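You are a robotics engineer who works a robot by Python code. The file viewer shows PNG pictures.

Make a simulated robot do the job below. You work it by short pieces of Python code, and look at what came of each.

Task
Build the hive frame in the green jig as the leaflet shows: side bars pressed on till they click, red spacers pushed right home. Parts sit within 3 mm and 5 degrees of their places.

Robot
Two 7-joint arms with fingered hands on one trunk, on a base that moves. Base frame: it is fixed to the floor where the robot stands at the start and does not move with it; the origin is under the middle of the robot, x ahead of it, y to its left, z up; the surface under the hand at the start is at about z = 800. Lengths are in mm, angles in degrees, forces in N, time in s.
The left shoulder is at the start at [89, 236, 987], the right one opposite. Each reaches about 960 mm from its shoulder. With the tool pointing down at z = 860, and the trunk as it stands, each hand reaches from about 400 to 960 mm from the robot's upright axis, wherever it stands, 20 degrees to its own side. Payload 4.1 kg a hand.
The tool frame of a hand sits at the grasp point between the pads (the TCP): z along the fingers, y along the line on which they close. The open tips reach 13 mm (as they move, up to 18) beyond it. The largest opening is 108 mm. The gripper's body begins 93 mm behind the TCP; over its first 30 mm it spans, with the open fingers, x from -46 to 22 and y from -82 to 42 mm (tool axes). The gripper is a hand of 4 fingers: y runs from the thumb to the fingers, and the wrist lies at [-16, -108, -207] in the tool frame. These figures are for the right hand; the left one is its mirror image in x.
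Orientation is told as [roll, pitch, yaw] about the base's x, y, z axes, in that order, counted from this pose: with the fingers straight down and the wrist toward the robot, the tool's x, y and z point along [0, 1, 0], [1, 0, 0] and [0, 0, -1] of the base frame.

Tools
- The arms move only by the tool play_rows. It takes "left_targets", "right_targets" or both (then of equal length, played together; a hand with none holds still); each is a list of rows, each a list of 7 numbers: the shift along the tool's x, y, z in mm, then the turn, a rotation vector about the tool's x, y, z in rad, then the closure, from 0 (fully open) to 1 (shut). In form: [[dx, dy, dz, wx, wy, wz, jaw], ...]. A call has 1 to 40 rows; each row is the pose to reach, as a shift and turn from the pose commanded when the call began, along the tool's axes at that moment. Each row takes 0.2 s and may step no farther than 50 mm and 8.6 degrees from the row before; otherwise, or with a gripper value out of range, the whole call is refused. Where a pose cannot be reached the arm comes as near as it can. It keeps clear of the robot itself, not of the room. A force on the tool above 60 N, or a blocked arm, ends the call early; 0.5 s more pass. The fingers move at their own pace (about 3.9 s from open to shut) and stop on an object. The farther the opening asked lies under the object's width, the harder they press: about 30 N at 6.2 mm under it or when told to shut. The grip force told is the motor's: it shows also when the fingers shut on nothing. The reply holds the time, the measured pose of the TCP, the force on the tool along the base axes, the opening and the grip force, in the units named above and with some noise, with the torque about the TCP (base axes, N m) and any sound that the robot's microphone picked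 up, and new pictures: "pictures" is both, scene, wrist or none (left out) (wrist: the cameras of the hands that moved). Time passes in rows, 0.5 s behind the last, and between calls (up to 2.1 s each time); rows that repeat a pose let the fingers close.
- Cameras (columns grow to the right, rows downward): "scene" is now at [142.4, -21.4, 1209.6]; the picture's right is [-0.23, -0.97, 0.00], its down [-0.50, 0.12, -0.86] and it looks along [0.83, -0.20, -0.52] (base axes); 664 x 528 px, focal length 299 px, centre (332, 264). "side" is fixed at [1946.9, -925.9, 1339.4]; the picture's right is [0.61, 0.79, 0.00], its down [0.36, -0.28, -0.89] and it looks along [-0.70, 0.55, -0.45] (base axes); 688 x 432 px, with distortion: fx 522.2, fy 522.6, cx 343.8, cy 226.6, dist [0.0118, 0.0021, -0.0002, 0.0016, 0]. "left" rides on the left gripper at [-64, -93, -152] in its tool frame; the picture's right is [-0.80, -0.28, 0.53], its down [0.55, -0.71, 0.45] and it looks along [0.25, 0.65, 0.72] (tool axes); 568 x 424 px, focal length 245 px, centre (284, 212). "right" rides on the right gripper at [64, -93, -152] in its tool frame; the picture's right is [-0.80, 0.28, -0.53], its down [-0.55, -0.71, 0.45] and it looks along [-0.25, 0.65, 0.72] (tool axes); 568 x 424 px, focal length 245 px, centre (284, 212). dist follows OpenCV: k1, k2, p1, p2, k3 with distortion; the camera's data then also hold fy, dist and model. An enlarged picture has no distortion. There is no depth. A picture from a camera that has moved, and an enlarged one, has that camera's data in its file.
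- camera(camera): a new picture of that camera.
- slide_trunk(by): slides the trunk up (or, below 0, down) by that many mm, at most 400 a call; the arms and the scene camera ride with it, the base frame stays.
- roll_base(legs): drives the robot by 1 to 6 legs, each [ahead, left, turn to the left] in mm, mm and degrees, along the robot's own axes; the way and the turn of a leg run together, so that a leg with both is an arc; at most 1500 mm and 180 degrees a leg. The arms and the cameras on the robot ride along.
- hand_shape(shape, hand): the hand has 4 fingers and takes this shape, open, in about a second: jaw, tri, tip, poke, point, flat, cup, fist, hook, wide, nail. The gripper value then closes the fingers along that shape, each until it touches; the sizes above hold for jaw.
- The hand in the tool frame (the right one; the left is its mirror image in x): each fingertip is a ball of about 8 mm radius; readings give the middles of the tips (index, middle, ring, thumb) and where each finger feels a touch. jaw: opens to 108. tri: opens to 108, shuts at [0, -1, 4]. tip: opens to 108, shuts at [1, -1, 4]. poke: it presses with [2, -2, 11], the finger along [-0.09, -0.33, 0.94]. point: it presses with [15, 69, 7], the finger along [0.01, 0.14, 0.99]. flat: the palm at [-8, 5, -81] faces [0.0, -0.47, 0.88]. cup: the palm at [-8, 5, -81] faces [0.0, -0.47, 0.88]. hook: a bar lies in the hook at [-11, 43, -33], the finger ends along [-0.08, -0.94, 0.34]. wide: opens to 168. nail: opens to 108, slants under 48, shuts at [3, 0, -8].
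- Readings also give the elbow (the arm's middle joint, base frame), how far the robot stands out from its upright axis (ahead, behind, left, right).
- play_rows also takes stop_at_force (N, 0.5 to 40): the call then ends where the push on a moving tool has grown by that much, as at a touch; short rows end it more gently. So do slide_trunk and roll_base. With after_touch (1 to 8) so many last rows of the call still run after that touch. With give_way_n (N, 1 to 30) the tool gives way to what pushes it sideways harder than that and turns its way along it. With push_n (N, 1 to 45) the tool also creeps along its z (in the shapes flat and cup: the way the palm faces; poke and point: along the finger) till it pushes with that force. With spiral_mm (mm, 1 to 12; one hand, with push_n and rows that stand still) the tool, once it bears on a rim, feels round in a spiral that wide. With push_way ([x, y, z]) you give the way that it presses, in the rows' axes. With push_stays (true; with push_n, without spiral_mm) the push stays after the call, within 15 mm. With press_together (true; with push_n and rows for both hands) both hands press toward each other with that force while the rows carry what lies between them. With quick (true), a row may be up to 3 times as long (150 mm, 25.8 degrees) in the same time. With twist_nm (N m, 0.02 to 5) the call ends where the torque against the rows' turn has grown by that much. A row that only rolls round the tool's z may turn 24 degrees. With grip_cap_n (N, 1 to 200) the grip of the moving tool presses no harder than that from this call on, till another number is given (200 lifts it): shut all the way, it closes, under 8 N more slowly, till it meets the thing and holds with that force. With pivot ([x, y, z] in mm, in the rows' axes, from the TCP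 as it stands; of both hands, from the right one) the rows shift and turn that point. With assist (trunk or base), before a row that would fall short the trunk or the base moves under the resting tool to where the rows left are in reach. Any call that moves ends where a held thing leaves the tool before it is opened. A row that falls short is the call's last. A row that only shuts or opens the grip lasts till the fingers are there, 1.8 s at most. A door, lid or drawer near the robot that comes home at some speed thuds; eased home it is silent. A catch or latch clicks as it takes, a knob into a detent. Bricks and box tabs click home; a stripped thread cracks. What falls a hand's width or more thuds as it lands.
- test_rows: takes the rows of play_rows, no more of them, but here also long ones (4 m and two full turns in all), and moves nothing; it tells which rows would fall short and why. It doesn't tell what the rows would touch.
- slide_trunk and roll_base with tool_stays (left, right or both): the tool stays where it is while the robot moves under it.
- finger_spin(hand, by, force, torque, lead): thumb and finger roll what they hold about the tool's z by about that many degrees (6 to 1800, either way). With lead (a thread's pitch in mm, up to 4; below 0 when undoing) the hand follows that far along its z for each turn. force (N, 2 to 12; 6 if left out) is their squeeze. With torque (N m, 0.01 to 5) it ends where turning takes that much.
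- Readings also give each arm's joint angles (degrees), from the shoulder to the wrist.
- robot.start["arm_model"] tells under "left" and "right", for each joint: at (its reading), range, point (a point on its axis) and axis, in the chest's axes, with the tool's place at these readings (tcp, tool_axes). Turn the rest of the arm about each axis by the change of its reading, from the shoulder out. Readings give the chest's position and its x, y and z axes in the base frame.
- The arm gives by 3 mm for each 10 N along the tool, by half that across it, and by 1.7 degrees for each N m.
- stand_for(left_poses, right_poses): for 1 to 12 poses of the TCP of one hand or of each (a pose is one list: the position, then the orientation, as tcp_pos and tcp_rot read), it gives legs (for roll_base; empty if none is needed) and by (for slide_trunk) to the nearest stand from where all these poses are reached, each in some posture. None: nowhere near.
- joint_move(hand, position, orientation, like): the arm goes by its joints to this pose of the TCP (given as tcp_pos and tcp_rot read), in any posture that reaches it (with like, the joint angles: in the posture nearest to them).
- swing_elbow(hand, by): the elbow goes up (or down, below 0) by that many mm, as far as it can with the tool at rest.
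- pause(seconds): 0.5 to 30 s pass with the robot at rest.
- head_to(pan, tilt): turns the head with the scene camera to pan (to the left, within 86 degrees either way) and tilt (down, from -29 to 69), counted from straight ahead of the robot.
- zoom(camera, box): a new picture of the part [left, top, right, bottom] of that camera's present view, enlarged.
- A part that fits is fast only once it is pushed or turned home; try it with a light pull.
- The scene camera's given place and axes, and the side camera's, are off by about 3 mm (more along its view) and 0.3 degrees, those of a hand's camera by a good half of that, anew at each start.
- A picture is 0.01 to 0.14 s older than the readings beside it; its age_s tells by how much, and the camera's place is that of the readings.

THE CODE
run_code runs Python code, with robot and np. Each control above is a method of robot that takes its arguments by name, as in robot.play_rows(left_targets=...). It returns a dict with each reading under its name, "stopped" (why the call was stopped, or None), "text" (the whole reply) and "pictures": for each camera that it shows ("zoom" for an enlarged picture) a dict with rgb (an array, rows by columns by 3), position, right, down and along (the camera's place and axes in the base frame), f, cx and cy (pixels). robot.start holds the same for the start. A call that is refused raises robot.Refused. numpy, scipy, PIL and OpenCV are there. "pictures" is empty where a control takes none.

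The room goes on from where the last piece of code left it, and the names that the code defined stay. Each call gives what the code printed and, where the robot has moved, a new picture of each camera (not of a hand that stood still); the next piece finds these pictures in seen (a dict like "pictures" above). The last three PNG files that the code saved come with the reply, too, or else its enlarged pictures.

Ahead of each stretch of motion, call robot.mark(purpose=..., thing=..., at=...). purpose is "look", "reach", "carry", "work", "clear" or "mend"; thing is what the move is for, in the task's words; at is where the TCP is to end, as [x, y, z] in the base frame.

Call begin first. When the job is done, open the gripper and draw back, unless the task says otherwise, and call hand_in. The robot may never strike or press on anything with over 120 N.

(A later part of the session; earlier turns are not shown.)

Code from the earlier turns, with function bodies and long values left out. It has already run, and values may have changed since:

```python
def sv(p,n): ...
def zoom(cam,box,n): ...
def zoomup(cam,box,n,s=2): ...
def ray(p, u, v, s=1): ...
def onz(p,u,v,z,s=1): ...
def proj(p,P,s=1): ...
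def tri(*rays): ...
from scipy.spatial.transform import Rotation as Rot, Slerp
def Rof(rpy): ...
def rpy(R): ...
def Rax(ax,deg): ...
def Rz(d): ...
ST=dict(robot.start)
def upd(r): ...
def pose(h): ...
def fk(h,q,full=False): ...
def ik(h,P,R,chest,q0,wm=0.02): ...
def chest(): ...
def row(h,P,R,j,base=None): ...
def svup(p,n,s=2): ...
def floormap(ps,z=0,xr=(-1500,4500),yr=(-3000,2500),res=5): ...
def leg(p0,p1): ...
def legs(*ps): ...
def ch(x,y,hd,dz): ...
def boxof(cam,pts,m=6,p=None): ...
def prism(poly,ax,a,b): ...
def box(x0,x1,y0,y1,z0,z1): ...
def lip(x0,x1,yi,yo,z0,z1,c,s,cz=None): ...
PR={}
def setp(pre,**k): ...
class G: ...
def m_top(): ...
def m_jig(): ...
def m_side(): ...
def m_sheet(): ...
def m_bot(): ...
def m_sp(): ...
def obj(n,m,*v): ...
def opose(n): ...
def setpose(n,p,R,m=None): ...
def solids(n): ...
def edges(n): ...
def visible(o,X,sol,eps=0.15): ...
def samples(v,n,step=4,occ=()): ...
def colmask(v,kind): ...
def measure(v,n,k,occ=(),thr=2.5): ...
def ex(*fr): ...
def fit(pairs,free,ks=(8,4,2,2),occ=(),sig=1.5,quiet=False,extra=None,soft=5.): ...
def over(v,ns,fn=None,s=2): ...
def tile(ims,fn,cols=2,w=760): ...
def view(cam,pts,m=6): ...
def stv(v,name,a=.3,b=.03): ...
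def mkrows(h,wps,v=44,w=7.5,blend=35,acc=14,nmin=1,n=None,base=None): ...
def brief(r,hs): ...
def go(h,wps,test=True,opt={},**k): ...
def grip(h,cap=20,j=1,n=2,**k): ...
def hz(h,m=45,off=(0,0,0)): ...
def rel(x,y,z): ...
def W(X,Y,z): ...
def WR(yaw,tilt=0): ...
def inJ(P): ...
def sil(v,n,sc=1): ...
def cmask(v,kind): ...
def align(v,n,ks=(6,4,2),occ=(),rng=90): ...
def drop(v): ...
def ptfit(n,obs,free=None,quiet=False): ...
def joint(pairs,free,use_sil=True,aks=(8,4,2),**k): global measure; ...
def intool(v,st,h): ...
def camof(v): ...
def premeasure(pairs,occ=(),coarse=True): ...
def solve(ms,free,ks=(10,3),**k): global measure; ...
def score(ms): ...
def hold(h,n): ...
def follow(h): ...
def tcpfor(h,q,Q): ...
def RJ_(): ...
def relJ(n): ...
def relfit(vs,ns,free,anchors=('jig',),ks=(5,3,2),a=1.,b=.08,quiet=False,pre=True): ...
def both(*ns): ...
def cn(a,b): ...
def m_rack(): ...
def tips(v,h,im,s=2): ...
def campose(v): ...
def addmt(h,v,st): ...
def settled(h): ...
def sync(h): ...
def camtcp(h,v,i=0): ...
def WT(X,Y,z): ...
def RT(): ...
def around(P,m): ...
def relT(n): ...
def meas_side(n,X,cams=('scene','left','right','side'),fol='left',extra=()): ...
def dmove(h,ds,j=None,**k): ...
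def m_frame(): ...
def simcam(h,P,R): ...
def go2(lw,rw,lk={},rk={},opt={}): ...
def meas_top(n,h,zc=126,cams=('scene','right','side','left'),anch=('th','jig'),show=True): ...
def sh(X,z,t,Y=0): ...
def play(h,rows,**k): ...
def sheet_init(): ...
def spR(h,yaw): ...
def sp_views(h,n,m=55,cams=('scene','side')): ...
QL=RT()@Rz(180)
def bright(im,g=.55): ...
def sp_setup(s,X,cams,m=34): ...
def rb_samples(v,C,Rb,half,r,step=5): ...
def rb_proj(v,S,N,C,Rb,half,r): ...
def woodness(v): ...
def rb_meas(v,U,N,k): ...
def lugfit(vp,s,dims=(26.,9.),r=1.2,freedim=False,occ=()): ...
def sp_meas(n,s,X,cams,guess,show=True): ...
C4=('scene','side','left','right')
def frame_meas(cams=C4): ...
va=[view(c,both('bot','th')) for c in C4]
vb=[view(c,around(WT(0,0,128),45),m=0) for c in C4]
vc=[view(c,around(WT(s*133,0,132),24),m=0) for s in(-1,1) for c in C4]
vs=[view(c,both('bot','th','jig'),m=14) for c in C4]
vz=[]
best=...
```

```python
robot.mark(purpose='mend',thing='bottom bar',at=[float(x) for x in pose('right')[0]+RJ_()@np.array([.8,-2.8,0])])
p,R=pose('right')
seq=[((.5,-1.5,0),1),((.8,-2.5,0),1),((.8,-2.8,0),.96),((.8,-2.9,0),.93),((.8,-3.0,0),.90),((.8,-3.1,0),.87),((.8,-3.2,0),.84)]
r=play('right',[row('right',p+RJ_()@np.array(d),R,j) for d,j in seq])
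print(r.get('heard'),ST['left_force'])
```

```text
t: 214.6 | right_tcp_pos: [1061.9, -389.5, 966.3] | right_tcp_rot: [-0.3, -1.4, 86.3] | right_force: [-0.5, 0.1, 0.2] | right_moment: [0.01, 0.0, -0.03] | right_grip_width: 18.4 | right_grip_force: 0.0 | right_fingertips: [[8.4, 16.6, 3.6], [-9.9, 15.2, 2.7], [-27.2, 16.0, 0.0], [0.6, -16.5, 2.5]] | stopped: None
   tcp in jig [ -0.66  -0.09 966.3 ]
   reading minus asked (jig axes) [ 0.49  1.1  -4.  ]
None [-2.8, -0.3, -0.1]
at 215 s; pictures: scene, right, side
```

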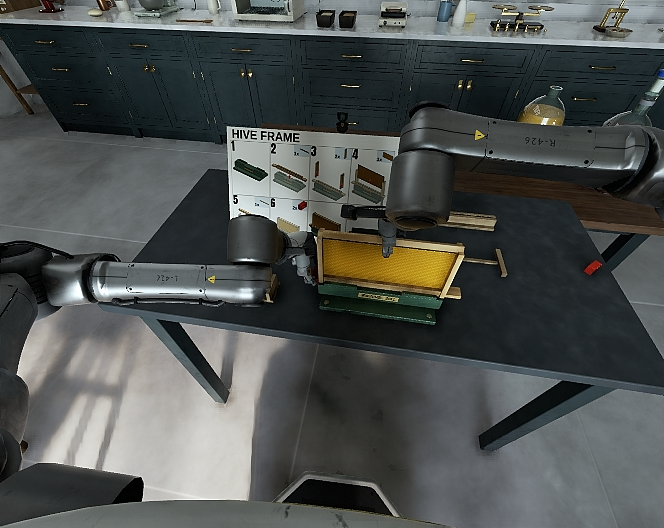

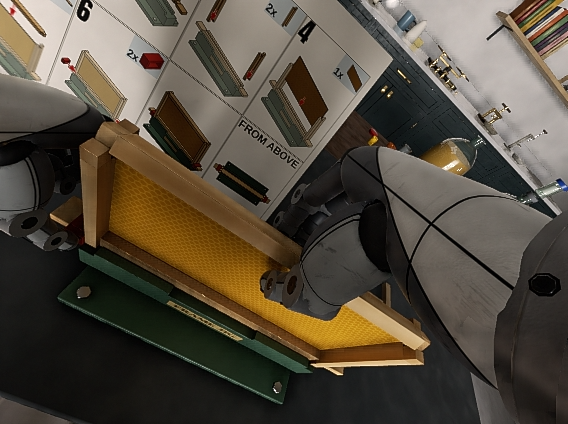

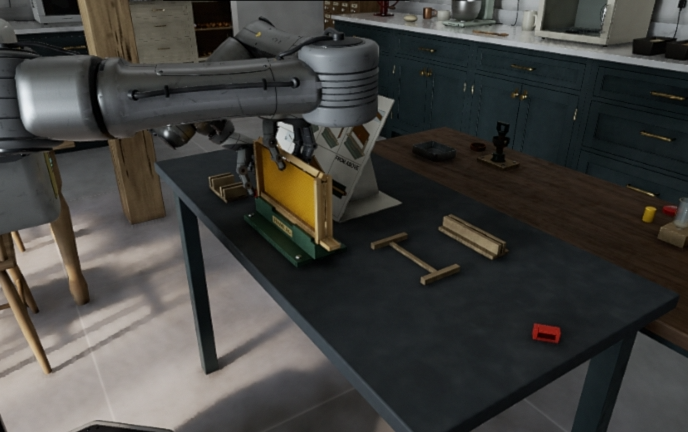

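```python
vs=[view(c,both('bot','th','jig'),m=10) for c in C4]
relfit(vs,['th'],ex('th'),anchors=('jig',),a=1.5,ks=(5,3,2),quiet=True);print(relJ('th'))
vz=[]
for s in(-1,1):
    for v in vs:
        w=view(v['cam'],around(WT(s*133,0,134),24),m=0)
        if w: w['st']=v['st'];vz.append(w)
tile([bright(v['rgb'],.8) for v in vz],'z2.png',w=470,cols=4)
vb=[view(c,around(WT(0,0,128),45),m=0) for c in ('scene','side','right')]
tile([bright(tips(v,'right',over(v,())),.7) for v in vb if v],'z1.png',w=600,cols=3)
```

```text
[  1.61  -0.49 845.66   0.05   0.04   0.  ]
at 215 s; pictures: z2.png, z1.png
```

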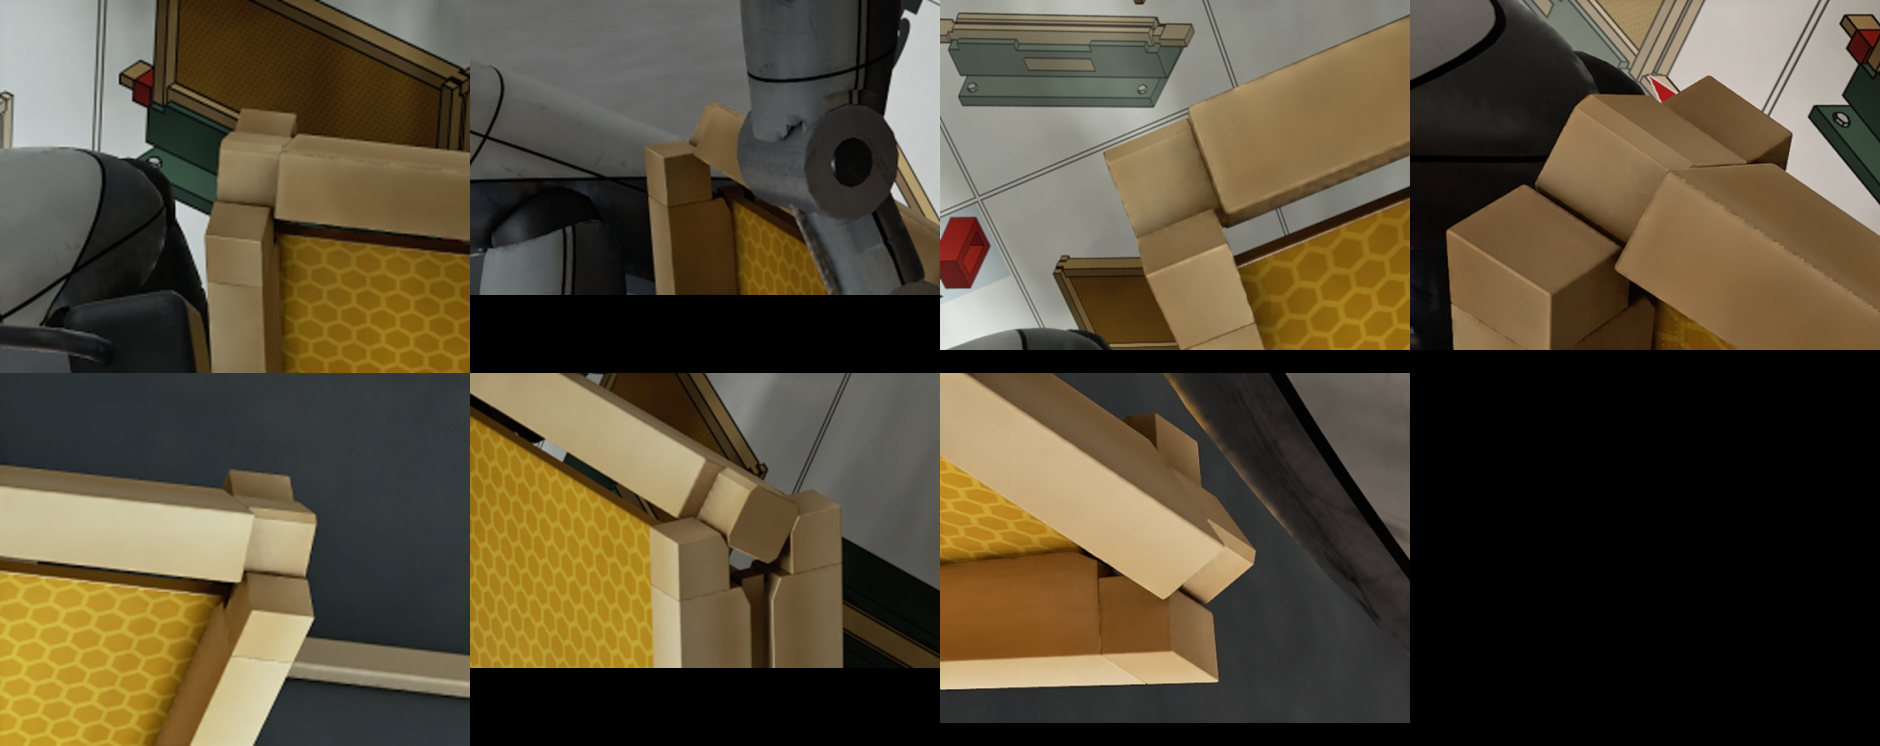

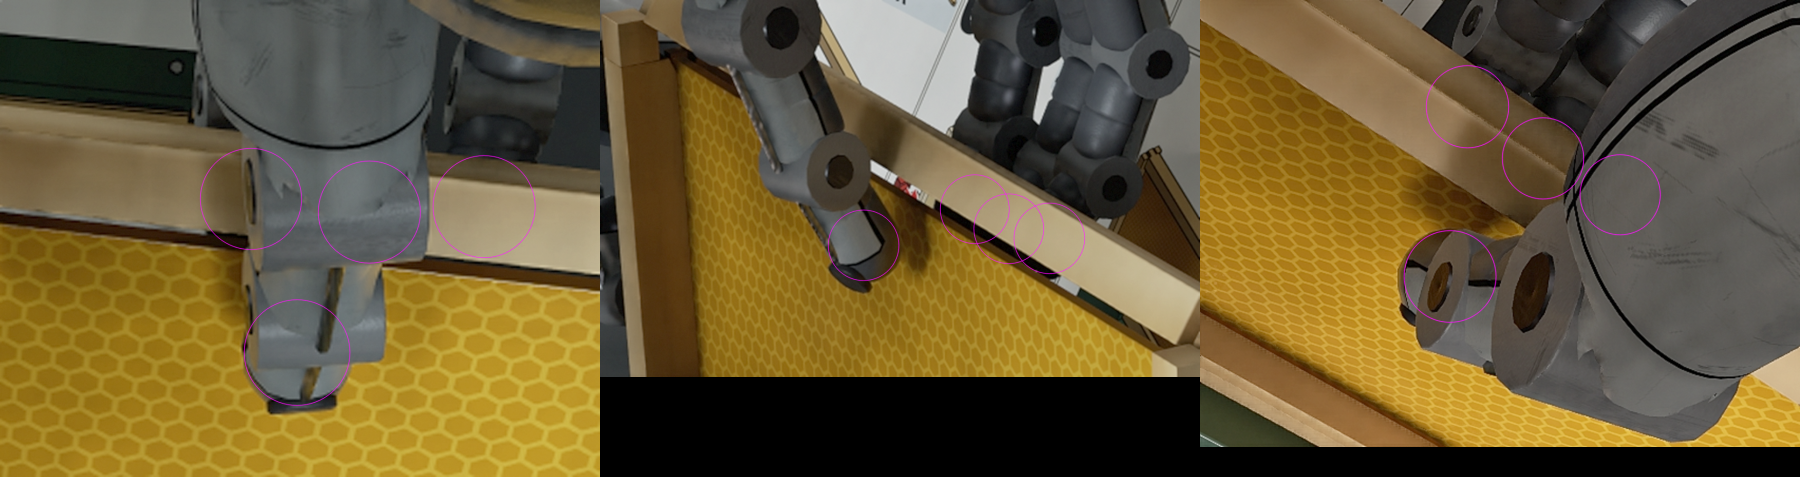

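```python
def botfit(starts,vs,vz):
    best=None
    for dy,z,rx in starts:
        setpose('bot',WT(0,dy,z),RT()@Rot.from_euler('xyz',[rx,0,0],degrees=True).as_matrix())
        fit([(v,'bot') for v in vs],ex('bot'),ks=(8,5,3),occ=('bot','th'),quiet=True)
        sc=0
        for v in vs:
            I,T_,M,N=measure(v,'bot',3,('bot','th'));E=edges('bot');X=E[I,0]+T_[:,None]*(E[I,1]-E[I,0]);sc+=(abs(((proj(camof(v),X)-M)*N).sum(1))<.8).sum()
        print(sc,relT('bot'))
        if best is None or sc>best[0]: best=(sc,opose('bot'))
    setpose('bot',*best[1])
    fit([(v,'bot') for v in vs+vz],ex('bot'),ks=(5,3,2),occ=('bot','th'),quiet=True);print(relT('bot'))
    tile([over(v,('bot','th')) for v in vz],'z2.png',w=470,cols=4)
botfit([(-3,131,-30),(-2,131,-27),(-3.5,132,-33),(-2,133,-30)],vs,vz)
q,Q=opose('bot');Cb=q+Q@[0,0,6.1];print(inJ(Cb))
cenR=np.array([0,-1.5,3.8])
for a in(-22,8):
    Rg=RJ_()@Rax([1,0,0],a)@RJ_().T@WR(1.2)
    print(a,robot.test_rows(right_targets=[row('right',Cb-Rg@cenR,Rg,.65)])['text'])
```

```text
734 [  0.24  -3.59 131.55 -32.39   0.41   0.24]
746 [  0.27  -3.56 131.52 -32.49   0.4    0.21]
710 [  0.06  -3.88 131.89 -31.58   0.84   0.66]
597 [ -0.    -4.18 132.46 -31.9    1.07   0.67]
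[  0.26  -3.55 131.45 -32.36   0.43   0.29]
[  1.89  -0.77 982.26]
-22 every row is in reach
right fingertips at the last pose, as now bent (base frame): [[1056.0, -375.0, 976.0], [1075.0, -377.0, 977.0], [1092.0, -376.0, 979.0], [1063.0, -404.0, 990.0]]
8 every row is in reach
right fingertips at the last pose, as now bent (base frame): [[1056.0, -374.0, 985.0], [1075.0, -376.0, 986.0], [1092.0, -376.0, 989.0], [1063.0, -406.0, 982.0]]
at 215 s; pictures: scene, side, z2.png
```

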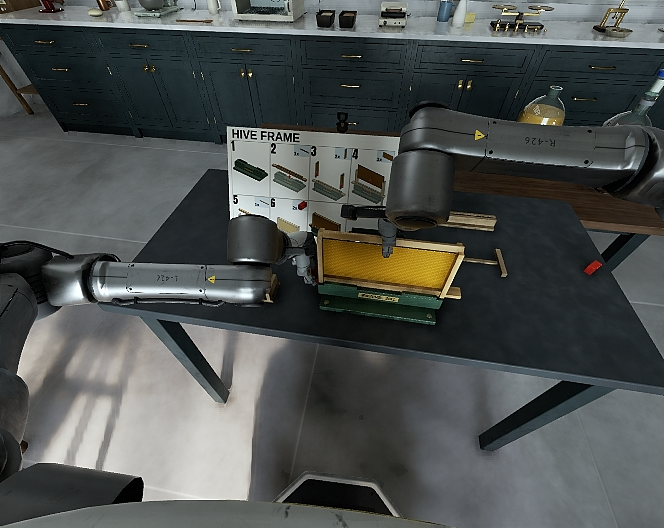

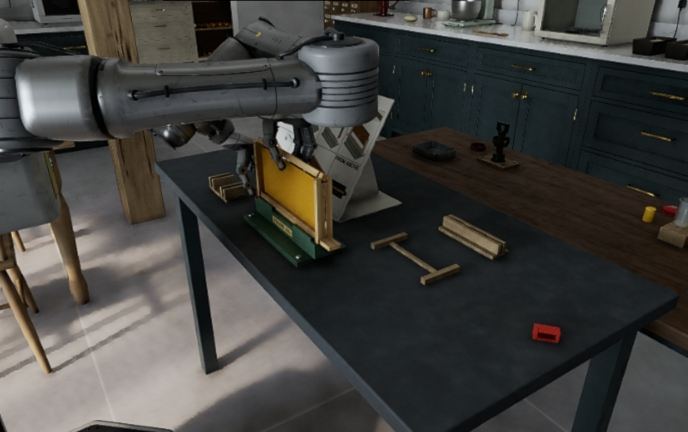

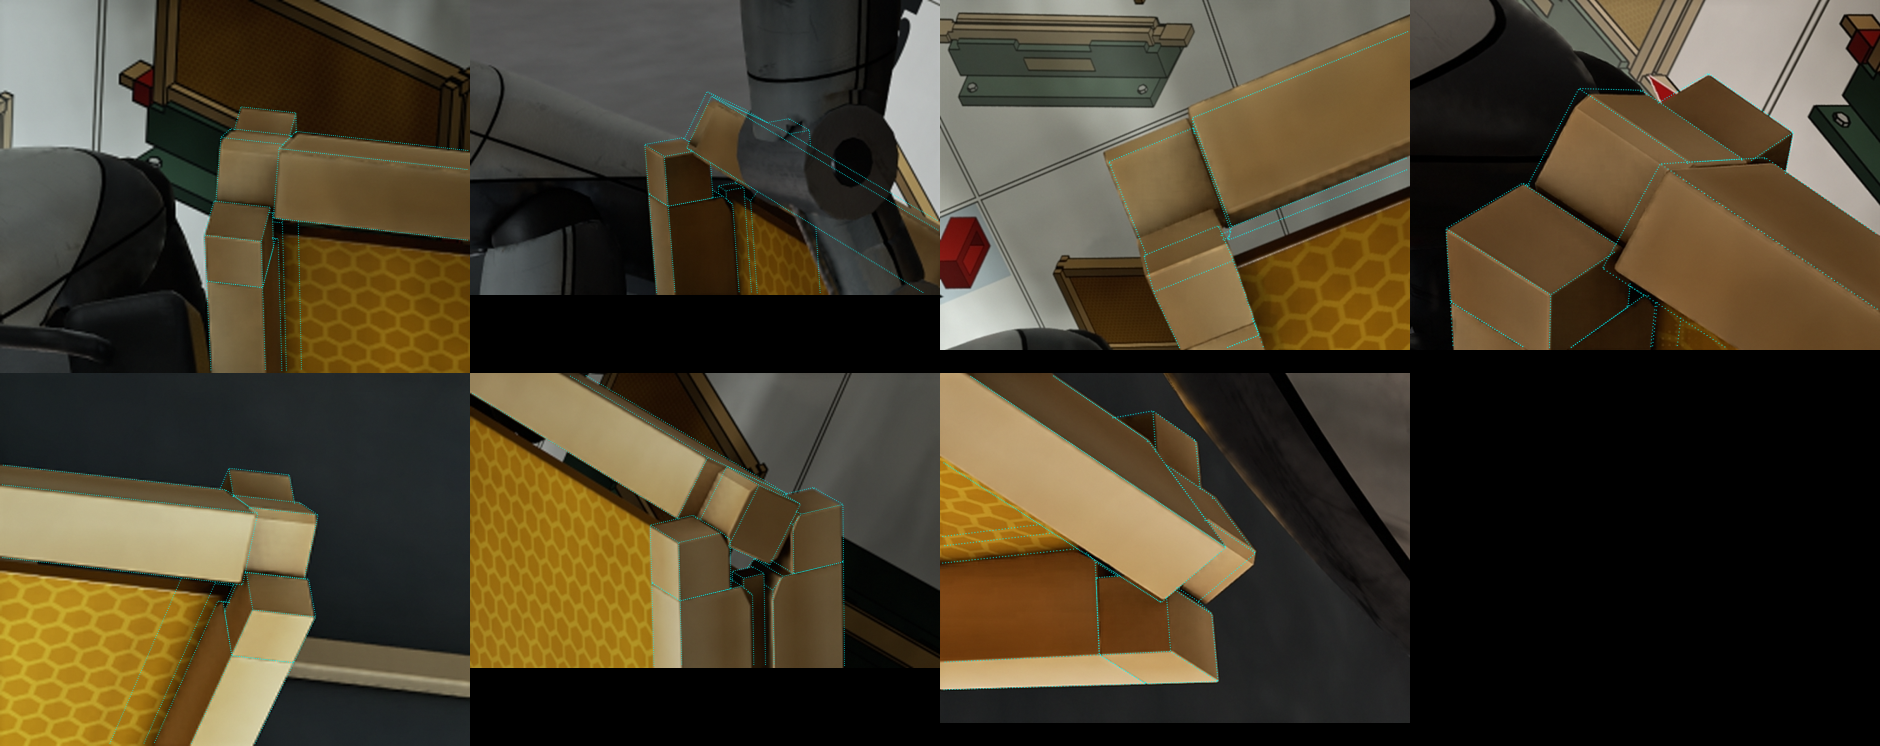

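```python
setpose('bot',WT(.4,-3.3,130.7),RT()@Rot.from_euler('xyz',[-32,0,0],degrees=True).as_matrix())
q,Q=opose('bot');Cb=q+Q@[0,0,6.1]
Rg=RJ_()@Rax([1,0,0],-27)@RJ_().T@WR(1.2)
Pg=Cb-Rg@np.array([0,-1.5,4.6])
p,R=pose('right')
sl=Slerp([0,1],Rot.from_matrix([R,Rg]))
rows=[row('right',p+(Pg-p)*t,sl(t).as_matrix(),j) for t,j in [(0.02,.72),(.08,.64),(.2,.64),(.4,.64),(.62,.64),(.82,.64),(.95,.64),(1,.64)]]
r=play('right',rows)
```

```text
t: 216.7 | right_tcp_pos: [1065.7, -388.0, 985.4] | right_tcp_rot: [0.8, 27.1, 86.6] | right_force: [-0.1, -0.3, -0.1] | right_moment: [-0.02, 0.0, 0.01] | right_grip_width: 37.5 | right_grip_force: 0.1 | right_fingertips: [[9.1, 26.8, 3.5], [-9.8, 27.0, 3.6], [-27.3, 27.7, 0.1], [-3.3, -27.5, 2.6]] | stopped: None
   tcp in jig [  2.99   1.73 985.4 ]
   reading minus asked (jig axes) [ 1.02 -1.13  0.45]
at 217 s; pictures: scene, right, side
```

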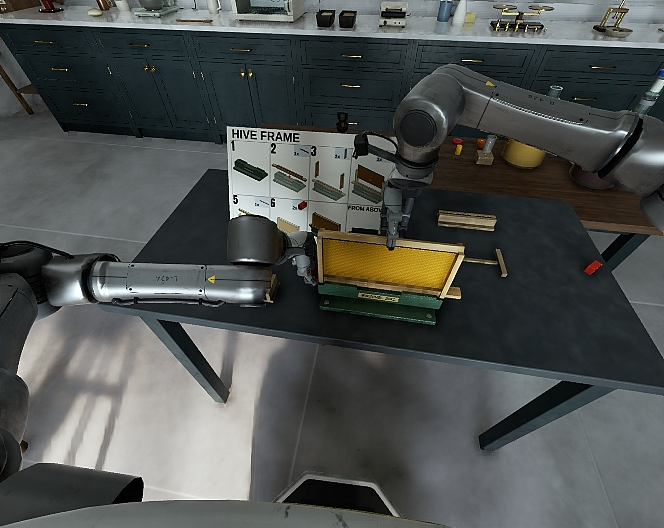

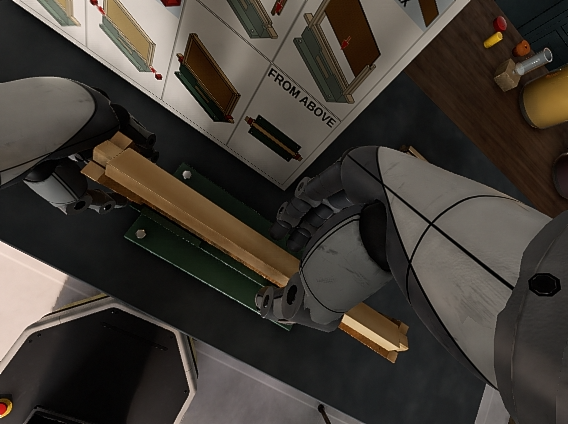

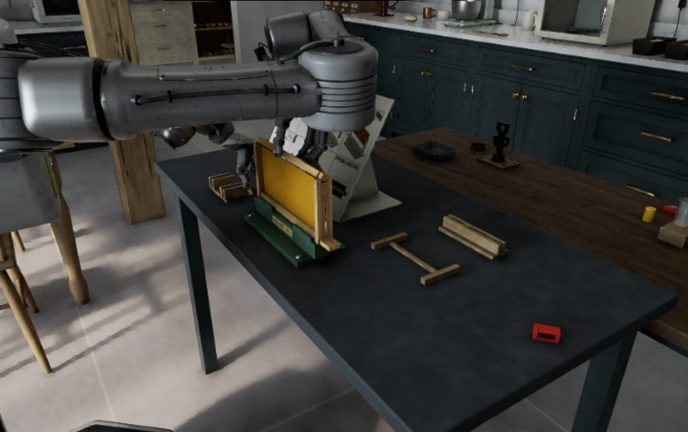

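```python
vb=[view(c,around(WT(0,0,136),45),m=0) for c in ('scene','side','right')]
tile([bright(tips(v,'right',over(v,('bot',))),.7) for v in vb if v],'z1.png',w=640,cols=3)
p,R=pose('right');q,Q=opose('bot')
for t in ST['right_fingertips']: print(t,'in bar frame',Q.T@(p+R@np.array(t)-q))
```

```text
[9.1, 26.8, 3.5] in bar frame [-8.76 26.67  9.39]
[-9.8, 27.0, 3.6] in bar frame [10.13 27.33  9.31]
[-27.3, 27.7, 0.1] in bar frame [27.62 28.15 12.86]
[-3.3, -27.5, 2.6] in bar frame [  4.94 -27.2    5.66]
at 217 s; pictures: z1.png
```

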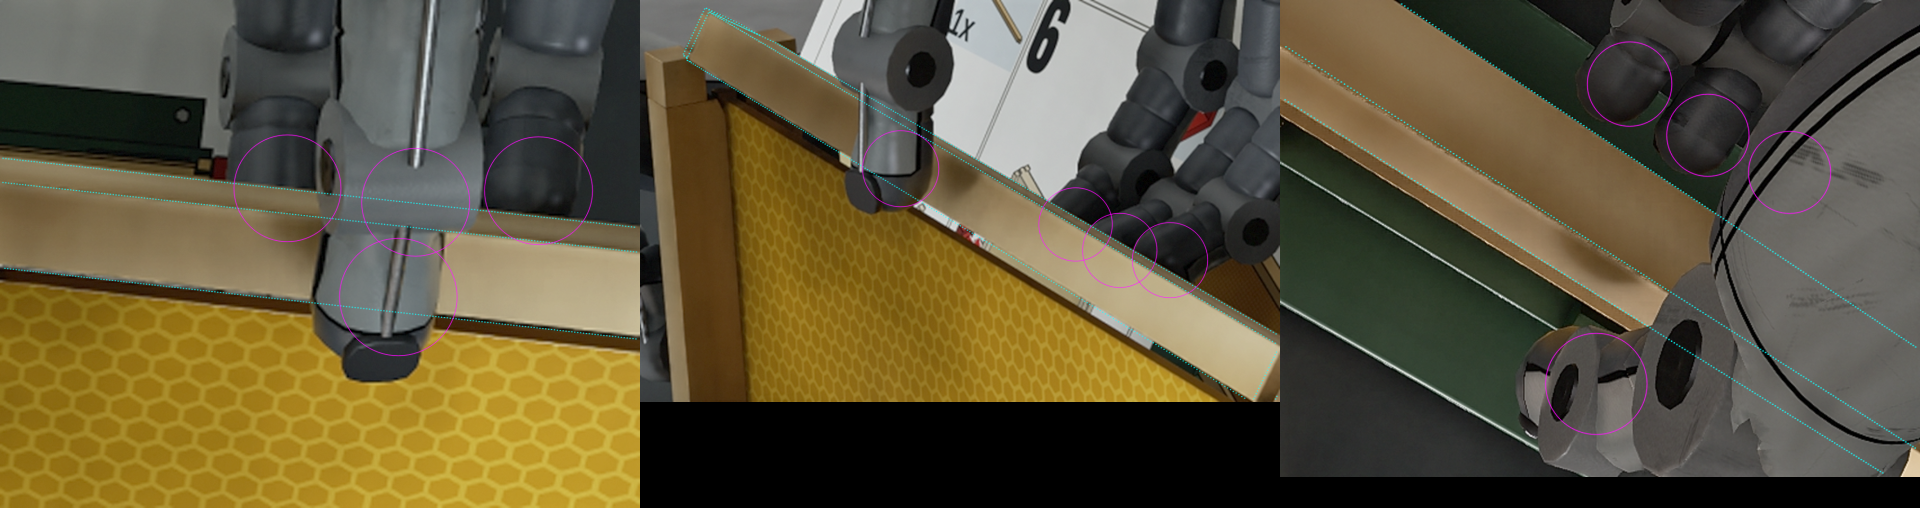

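```python
r=play('right',[[0,1.8,.8,0,0,0,.8],[0,1.8,.8,0,0,0,1],[0,1.8,.8,0,0,0,1]],grip_cap_n=12)
```

```text
t: 218.8 | right_tcp_pos: [1065.4, -386.2, 984.9] | right_tcp_rot: [0.8, 26.9, 86.8] | right_force: [0.0, 0.5, -0.2] | right_mean force: [-0.25, 0.4, 0.4] | right_moment: [-0.02, 0.05, 0.0] | right_grip_width: 13.6 | right_grip_force: 12.0 | right_fingertips: [[8.0, 13.4, 5.0], [-10.3, 12.5, 4.2], [-26.5, 12.5, 1.5], [-0.8, -17.8, 3.2]] | right_touch: [[7.1, 8.0, 3.7], [-10.2, 7.3, 2.4], [-27.0, 7.4, 0.1], [-1.1, -12.3, 4.2]] | stopped: None
   tcp in jig [  2.54   3.5  984.9 ]
   reading minus asked (jig axes) [-0.41  0.53  1.03]
at 219 s; pictures: scene, right, side
```

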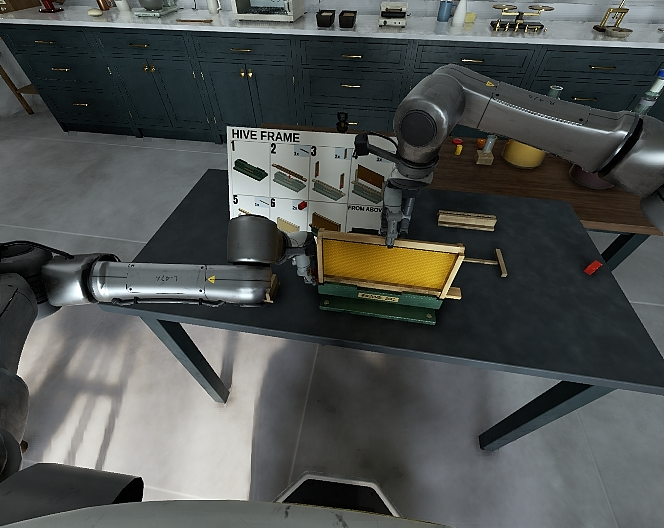

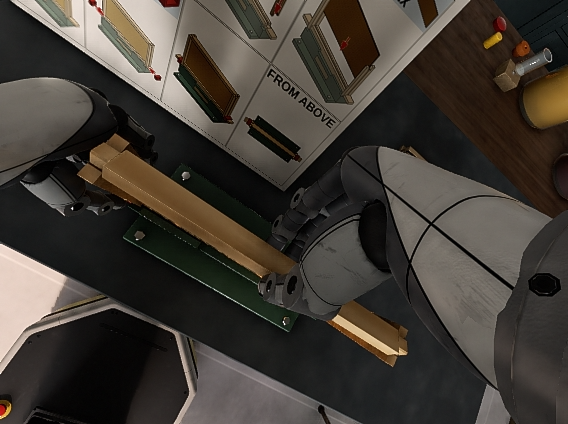

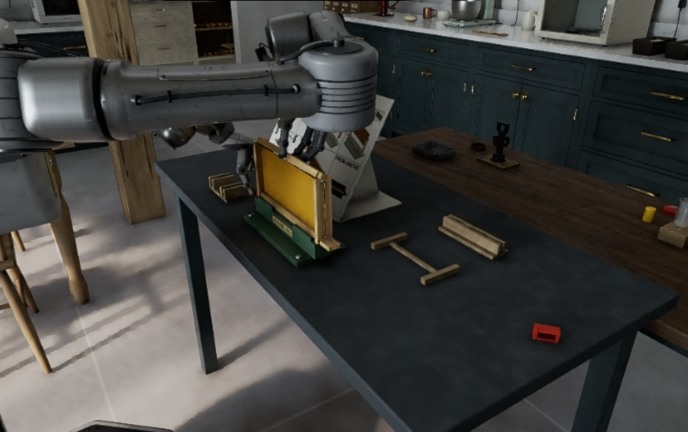

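```python
def topviews(zc=134):
    vs=[view(c,both('bot','th','jig'),m=10) for c in C4]
    relfit(vs,['th'],ex('th'),anchors=('jig',),a=1.5,ks=(5,3,2),quiet=True);print('frame',relJ('th'))
    vz=[]
    for s in(-1,1):
        for v in vs:
            w=view(v['cam'],around(WT(s*133,0,zc),24),m=0)
            if w: w['st']=v['st'];vz.append(w)
    return vs,vz
vs,vz=topviews()
botfit([(-3,130.7,-31),(-2.5,131,-26),(-3,130,-30)],vs,vz)
```

```text
frame [  1.67  -0.51 845.35   0.48   0.04  -0.13]
799 [ -0.36  -3.53 130.06 -31.09  -0.43  -0.09]
892 [ -0.06  -3.52 130.58 -30.61  -0.1   -0.07]
805 [ -0.43  -3.4  129.81 -30.4   -0.47  -0.09]
[ -0.    -3.5  130.54 -30.27  -0.07  -0.07]
at 219 s; pictures: z2.png
```

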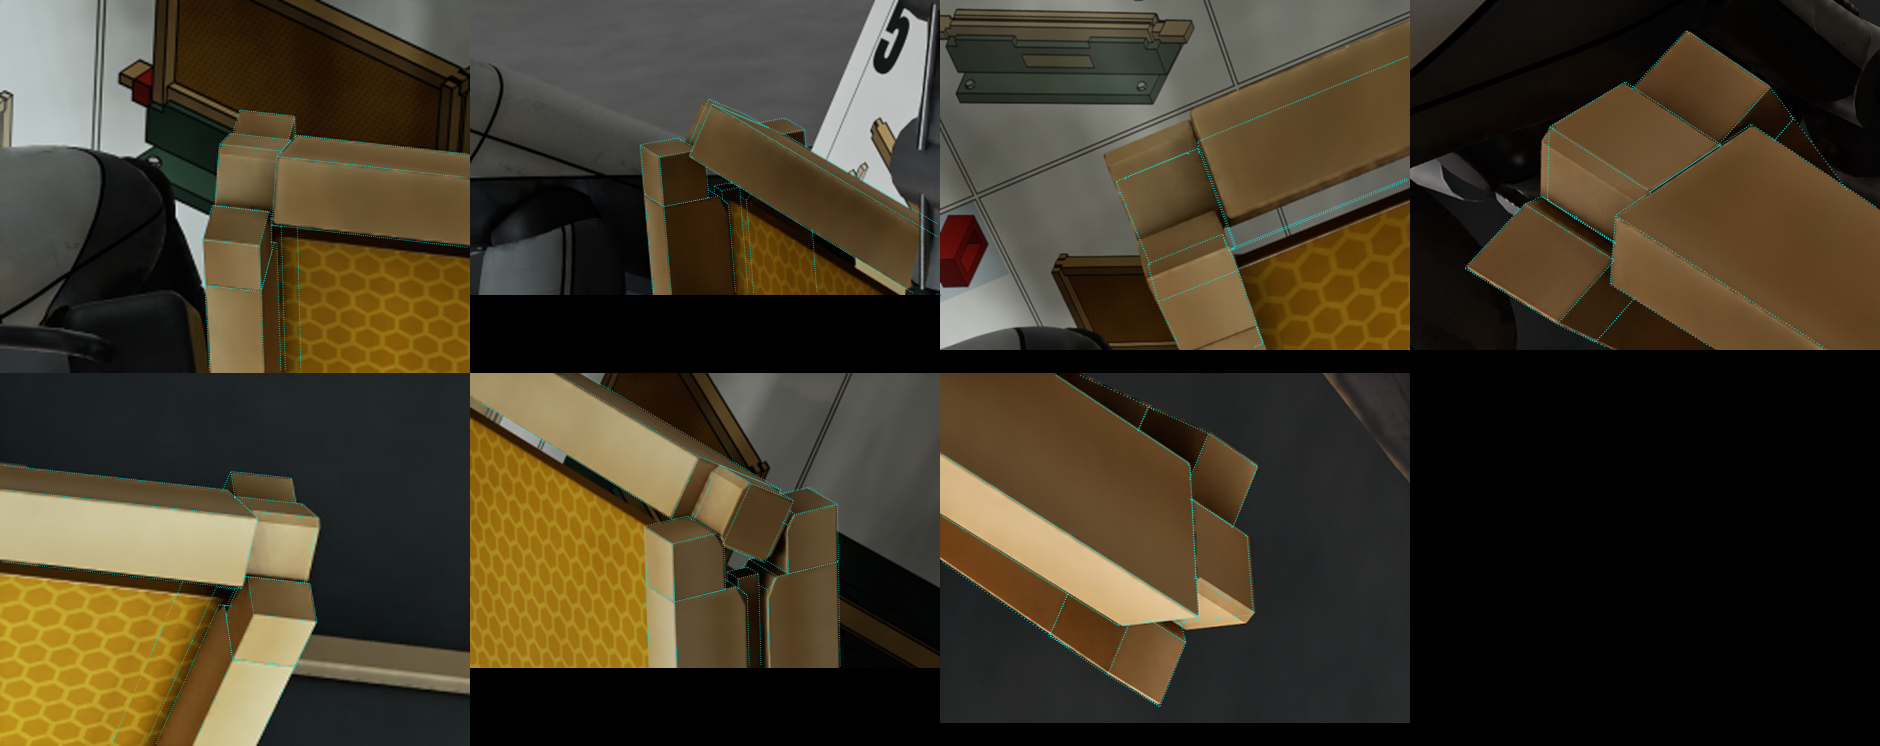

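```python
hold('right','bot')
q,Q=opose('bot');C0=q+Q@[0,0,6.1]
PR['th.rx']=0.05
C1=WT(0,0,138+6.1);sl=Slerp([0,1],Rot.from_matrix([Q,RT()]))
rows=[]
for tz,t in [(.3,.03),(.65,.18),(.9,.4),(1,.64),(1,.85),(1,.97),(1,1)]:
    Qi=sl(t).as_matrix();rows.append(row('right',*tcpfor('right',C0+(C1-C0)*tz-Qi@[0,0,6.1],Qi),1))
r=play('right',rows)
```

```text
t: 220.7 | right_tcp_pos: [1065.1, -389.6, 993.4] | right_tcp_rot: [-0.4, -3.0, 86.4] | right_force: [-0.4, -0.1, -0.1] | right_moment: [-0.01, 0.0, -0.01] | right_grip_width: 14.5 | right_grip_force: 12.0 | right_fingertips: [[8.4, 13.3, 4.9], [-9.8, 14.1, 3.6], [-26.8, 13.3, -0.4], [-0.8, -17.8, 3.2]] | right_touch: [[8.4, 7.8, 3.8], [-10.3, 6.7, 3.6], [-27.0, 7.5, -0.4], [-0.4, -12.5, 2.5]] | stopped: None
   tcp in jig [  2.53   0.09 993.4 ]
   reading minus asked (jig axes) [-0.01 -1.35 -1.51]
at 221 s; pictures: scene, right, side
```

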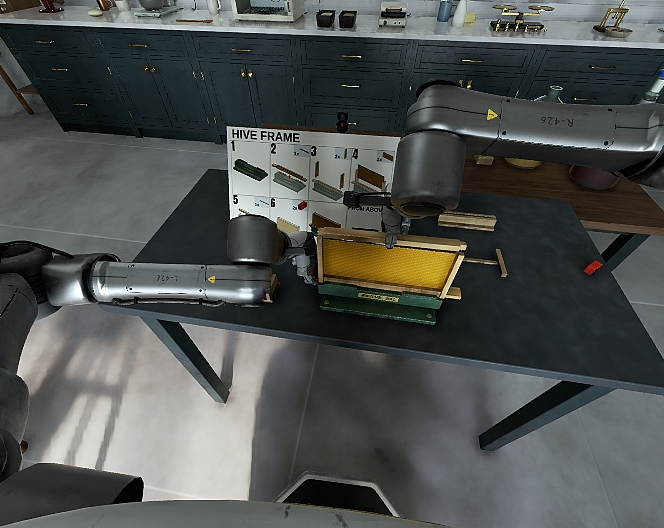

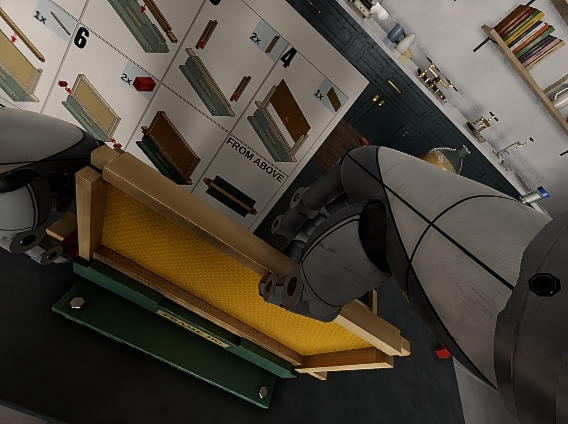

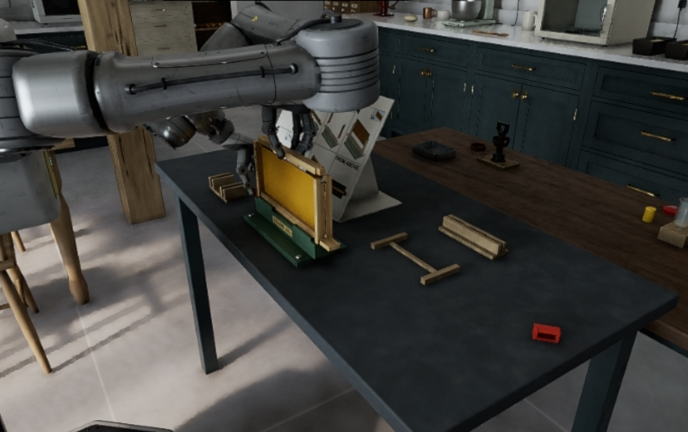

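```python
follow('right');print(relT('bot'))
vs,vz=topviews(138)
botfit([(0,138,0),(-1.5,138,0),(1.5,138,0),(0,139.5,0),(0,136.5,0)],vs,vz)
```

```text
[  0.04  -1.41 136.49  -0.35  -0.29  -0.31]
frame [  1.75  -0.86 845.72   0.07   0.07  -0.13]
819 [  0.09  -2.54 139.15  -1.7   -0.63  -0.08]
814 [  0.1   -2.52 139.14  -1.66  -0.64  -0.09]
808 [  0.08  -2.57 139.16  -1.79  -0.63  -0.08]
802 [  0.09  -2.62 139.2   -1.87  -0.63  -0.08]
809 [  0.11  -2.47 139.11  -1.44  -0.65  -0.1 ]
[  0.02  -2.4  139.11  -1.56  -0.63  -0.01]
at 221 s; pictures: z2.png
```

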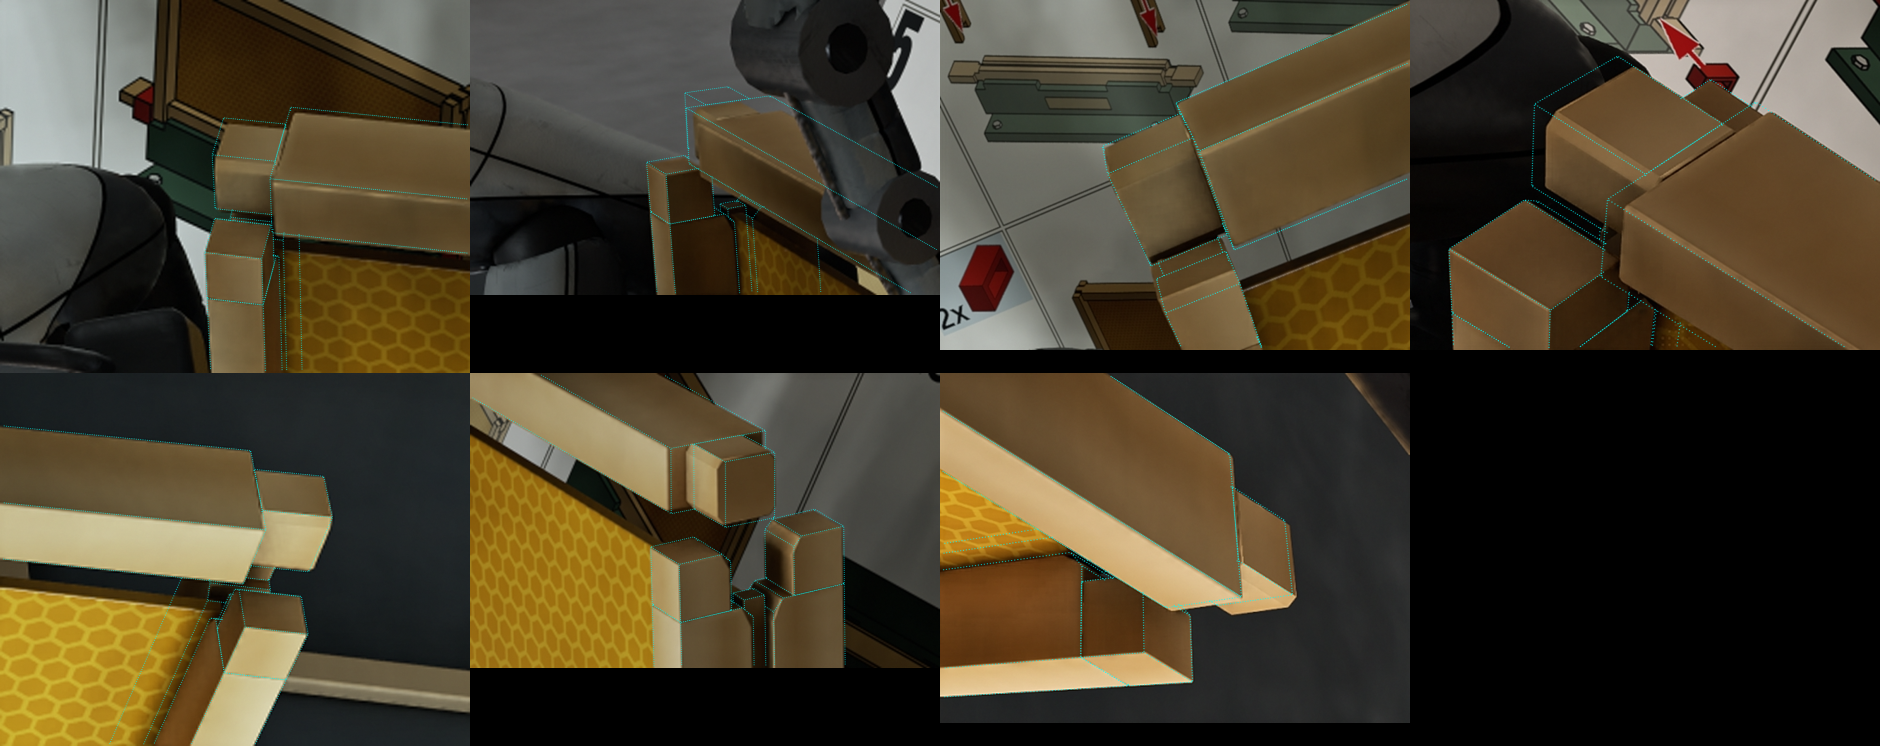

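```python
def topviews(zc=134,cams=('scene','side','right')):
    vs=[view(c,both('bot','th','jig'),m=10) for c in cams]
    relfit(vs,['th'],ex('th'),anchors=('jig',),a=1.5,ks=(5,3,2),quiet=True)
    vz=[]
    for s in(-1,1):
        for v in vs:
            w=view(v['cam'],around(WT(s*133,0,zc),24),m=0)
            if w: w['st']=v['st'];vz.append(w)
    print('frame',relJ('th'))
    return vs,vz
vs,vz=topviews(138)
botfit([(0,138,0),(-1.5,138,0),(-1.5,137,0)],vs,vz)
```

```text
frame [  1.76  -0.66 845.53   0.1    0.04  -0.14]
832 [  0.05  -1.38 137.65  -1.13  -1.45  -0.62]
831 [  0.05  -1.39 137.67  -1.07  -1.45  -0.62]
834 [  0.05  -1.39 137.67  -1.05  -1.45  -0.62]
[ -0.    -1.21 137.51  -1.87  -1.52  -0.72]
at 221 s; pictures: z2.png
```

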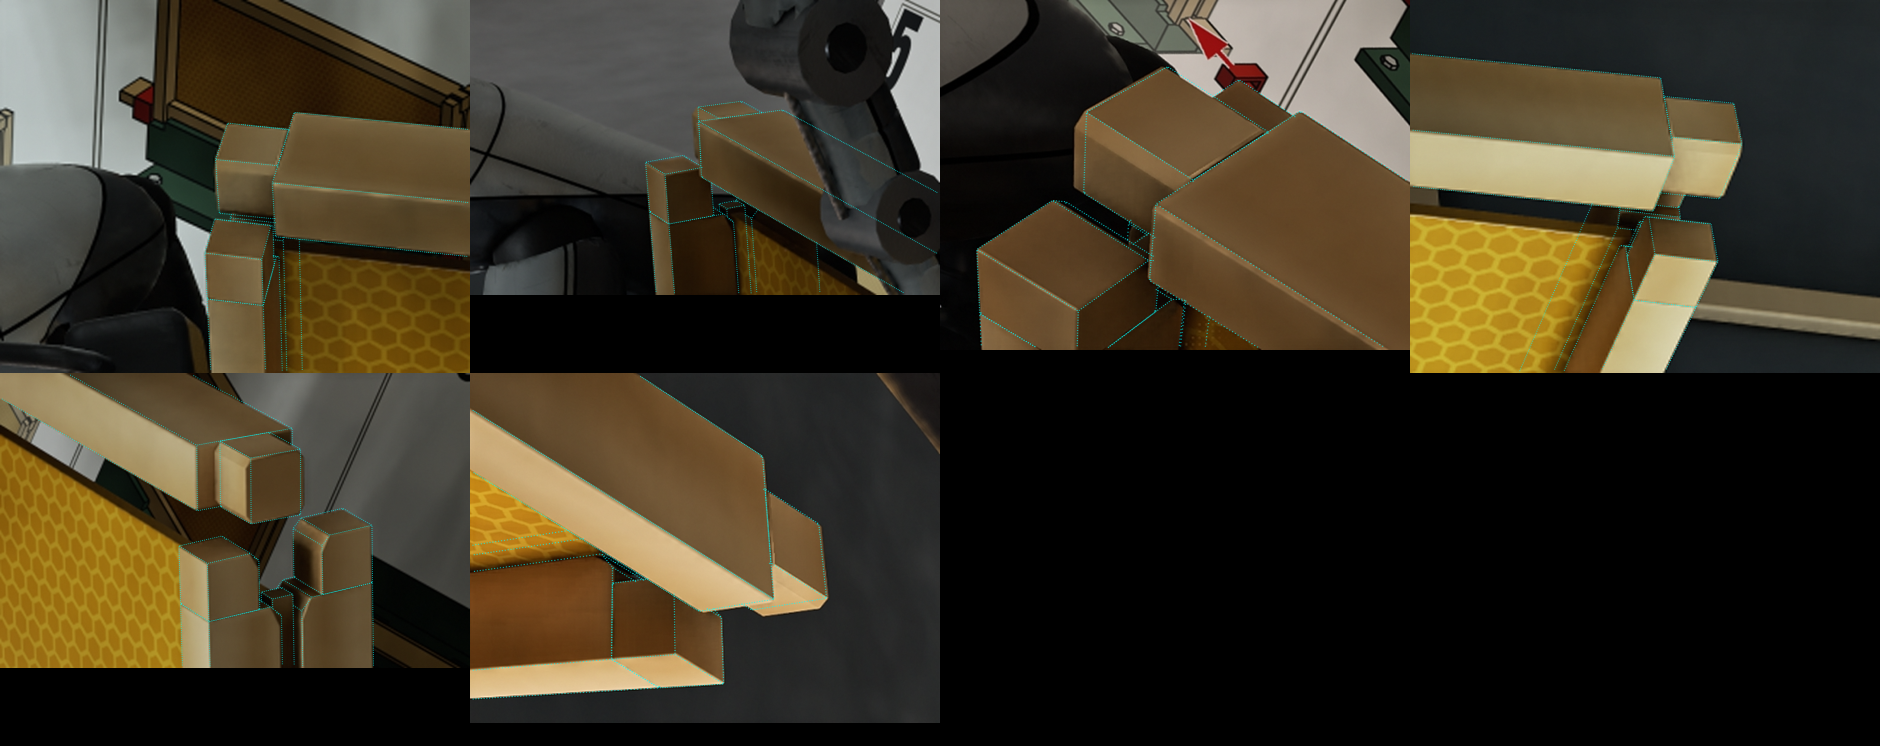

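```python
hold('right','bot')
def BT(x,y,z,rx,ry,rz): return WT(x,y,z),RT()@Rot.from_euler('xyz',[rx,ry,rz],degrees=True).as_matrix()
seq=[(0,-.6,137.5,-1,-1.3,-.36),(0,0,137,0,-1.0,0),(0,0,135.8,0,-.6,0),(0,0,134,0,-.1,0),(0,0,131.5,0,0,0),(0,0,128.8,0,0,0),(0,0,126.3,0,0,0),(0,0,124.6,0,0,0)]
r=play('right',[row('right',*tcpfor('right',*BT(*s)),1) for s in seq],stop_at_force=3.5)
```

```text
t: 222.8 | right_tcp_pos: [1065.5, -387.3, 982.1] | right_tcp_rot: [1.1, -4.9, 87.1] | right_force: [0.0, 0.1, 1.2] | right_moment: [-0.01, 0.05, -0.02] | right_grip_width: 13.6 | right_grip_force: 12.1 | right_fingertips: [[8.4, 13.3, 4.9], [-9.8, 14.1, 3.6], [-26.8, 13.3, -0.4], [-0.8, -17.8, 3.2]] | right_touch: [[9.2, 8.2, 4.0], [-9.9, 7.9, 3.7], [-27.6, 8.6, -0.9], [-0.9, -13.1, 4.1]] | stopped: None
   tcp in jig [  2.74   2.41 982.1 ]
   reading minus asked (jig axes) [-0.05  1.45  1.57]
at 223 s; pictures: scene, right, side
```

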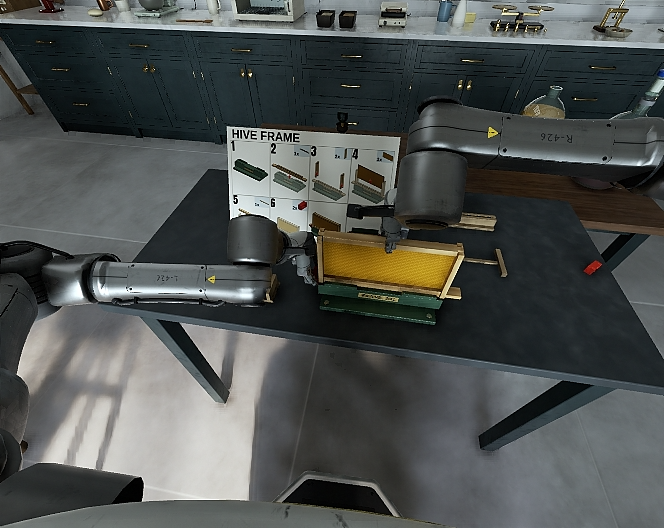

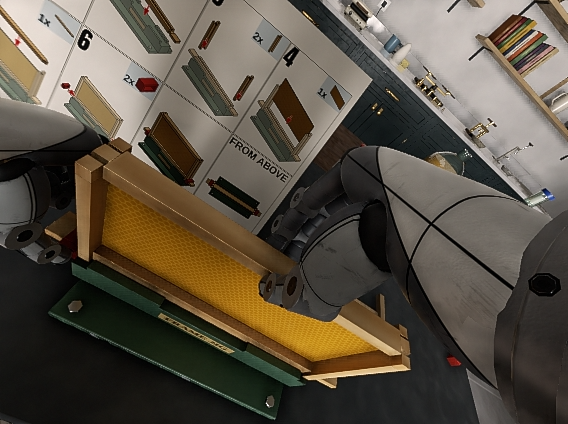

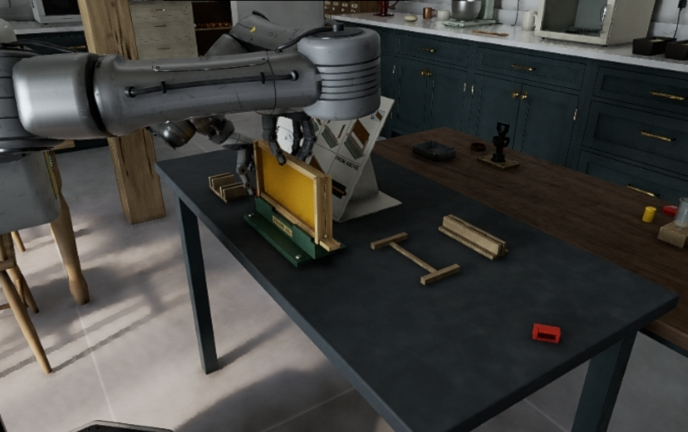

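```python
follow('right');print(relT('bot'))
vs,vz=topviews(130)
botfit([(0,125,0),(0,126,0)],vs,vz)
```

```text
[ -0.07   1.44 126.17  -0.03   0.05   0.06]
frame [  1.78  -0.57 845.38   0.13   0.04  -0.14]
840 [  0.1    0.07 124.8   -0.01  -0.02  -0.03]
843 [  0.12   0.06 124.81  -0.07  -0.01  -0.03]
[  0.14   0.18 124.78   0.21  -0.03  -0.03]
at 223 s; pictures: z2.png
```

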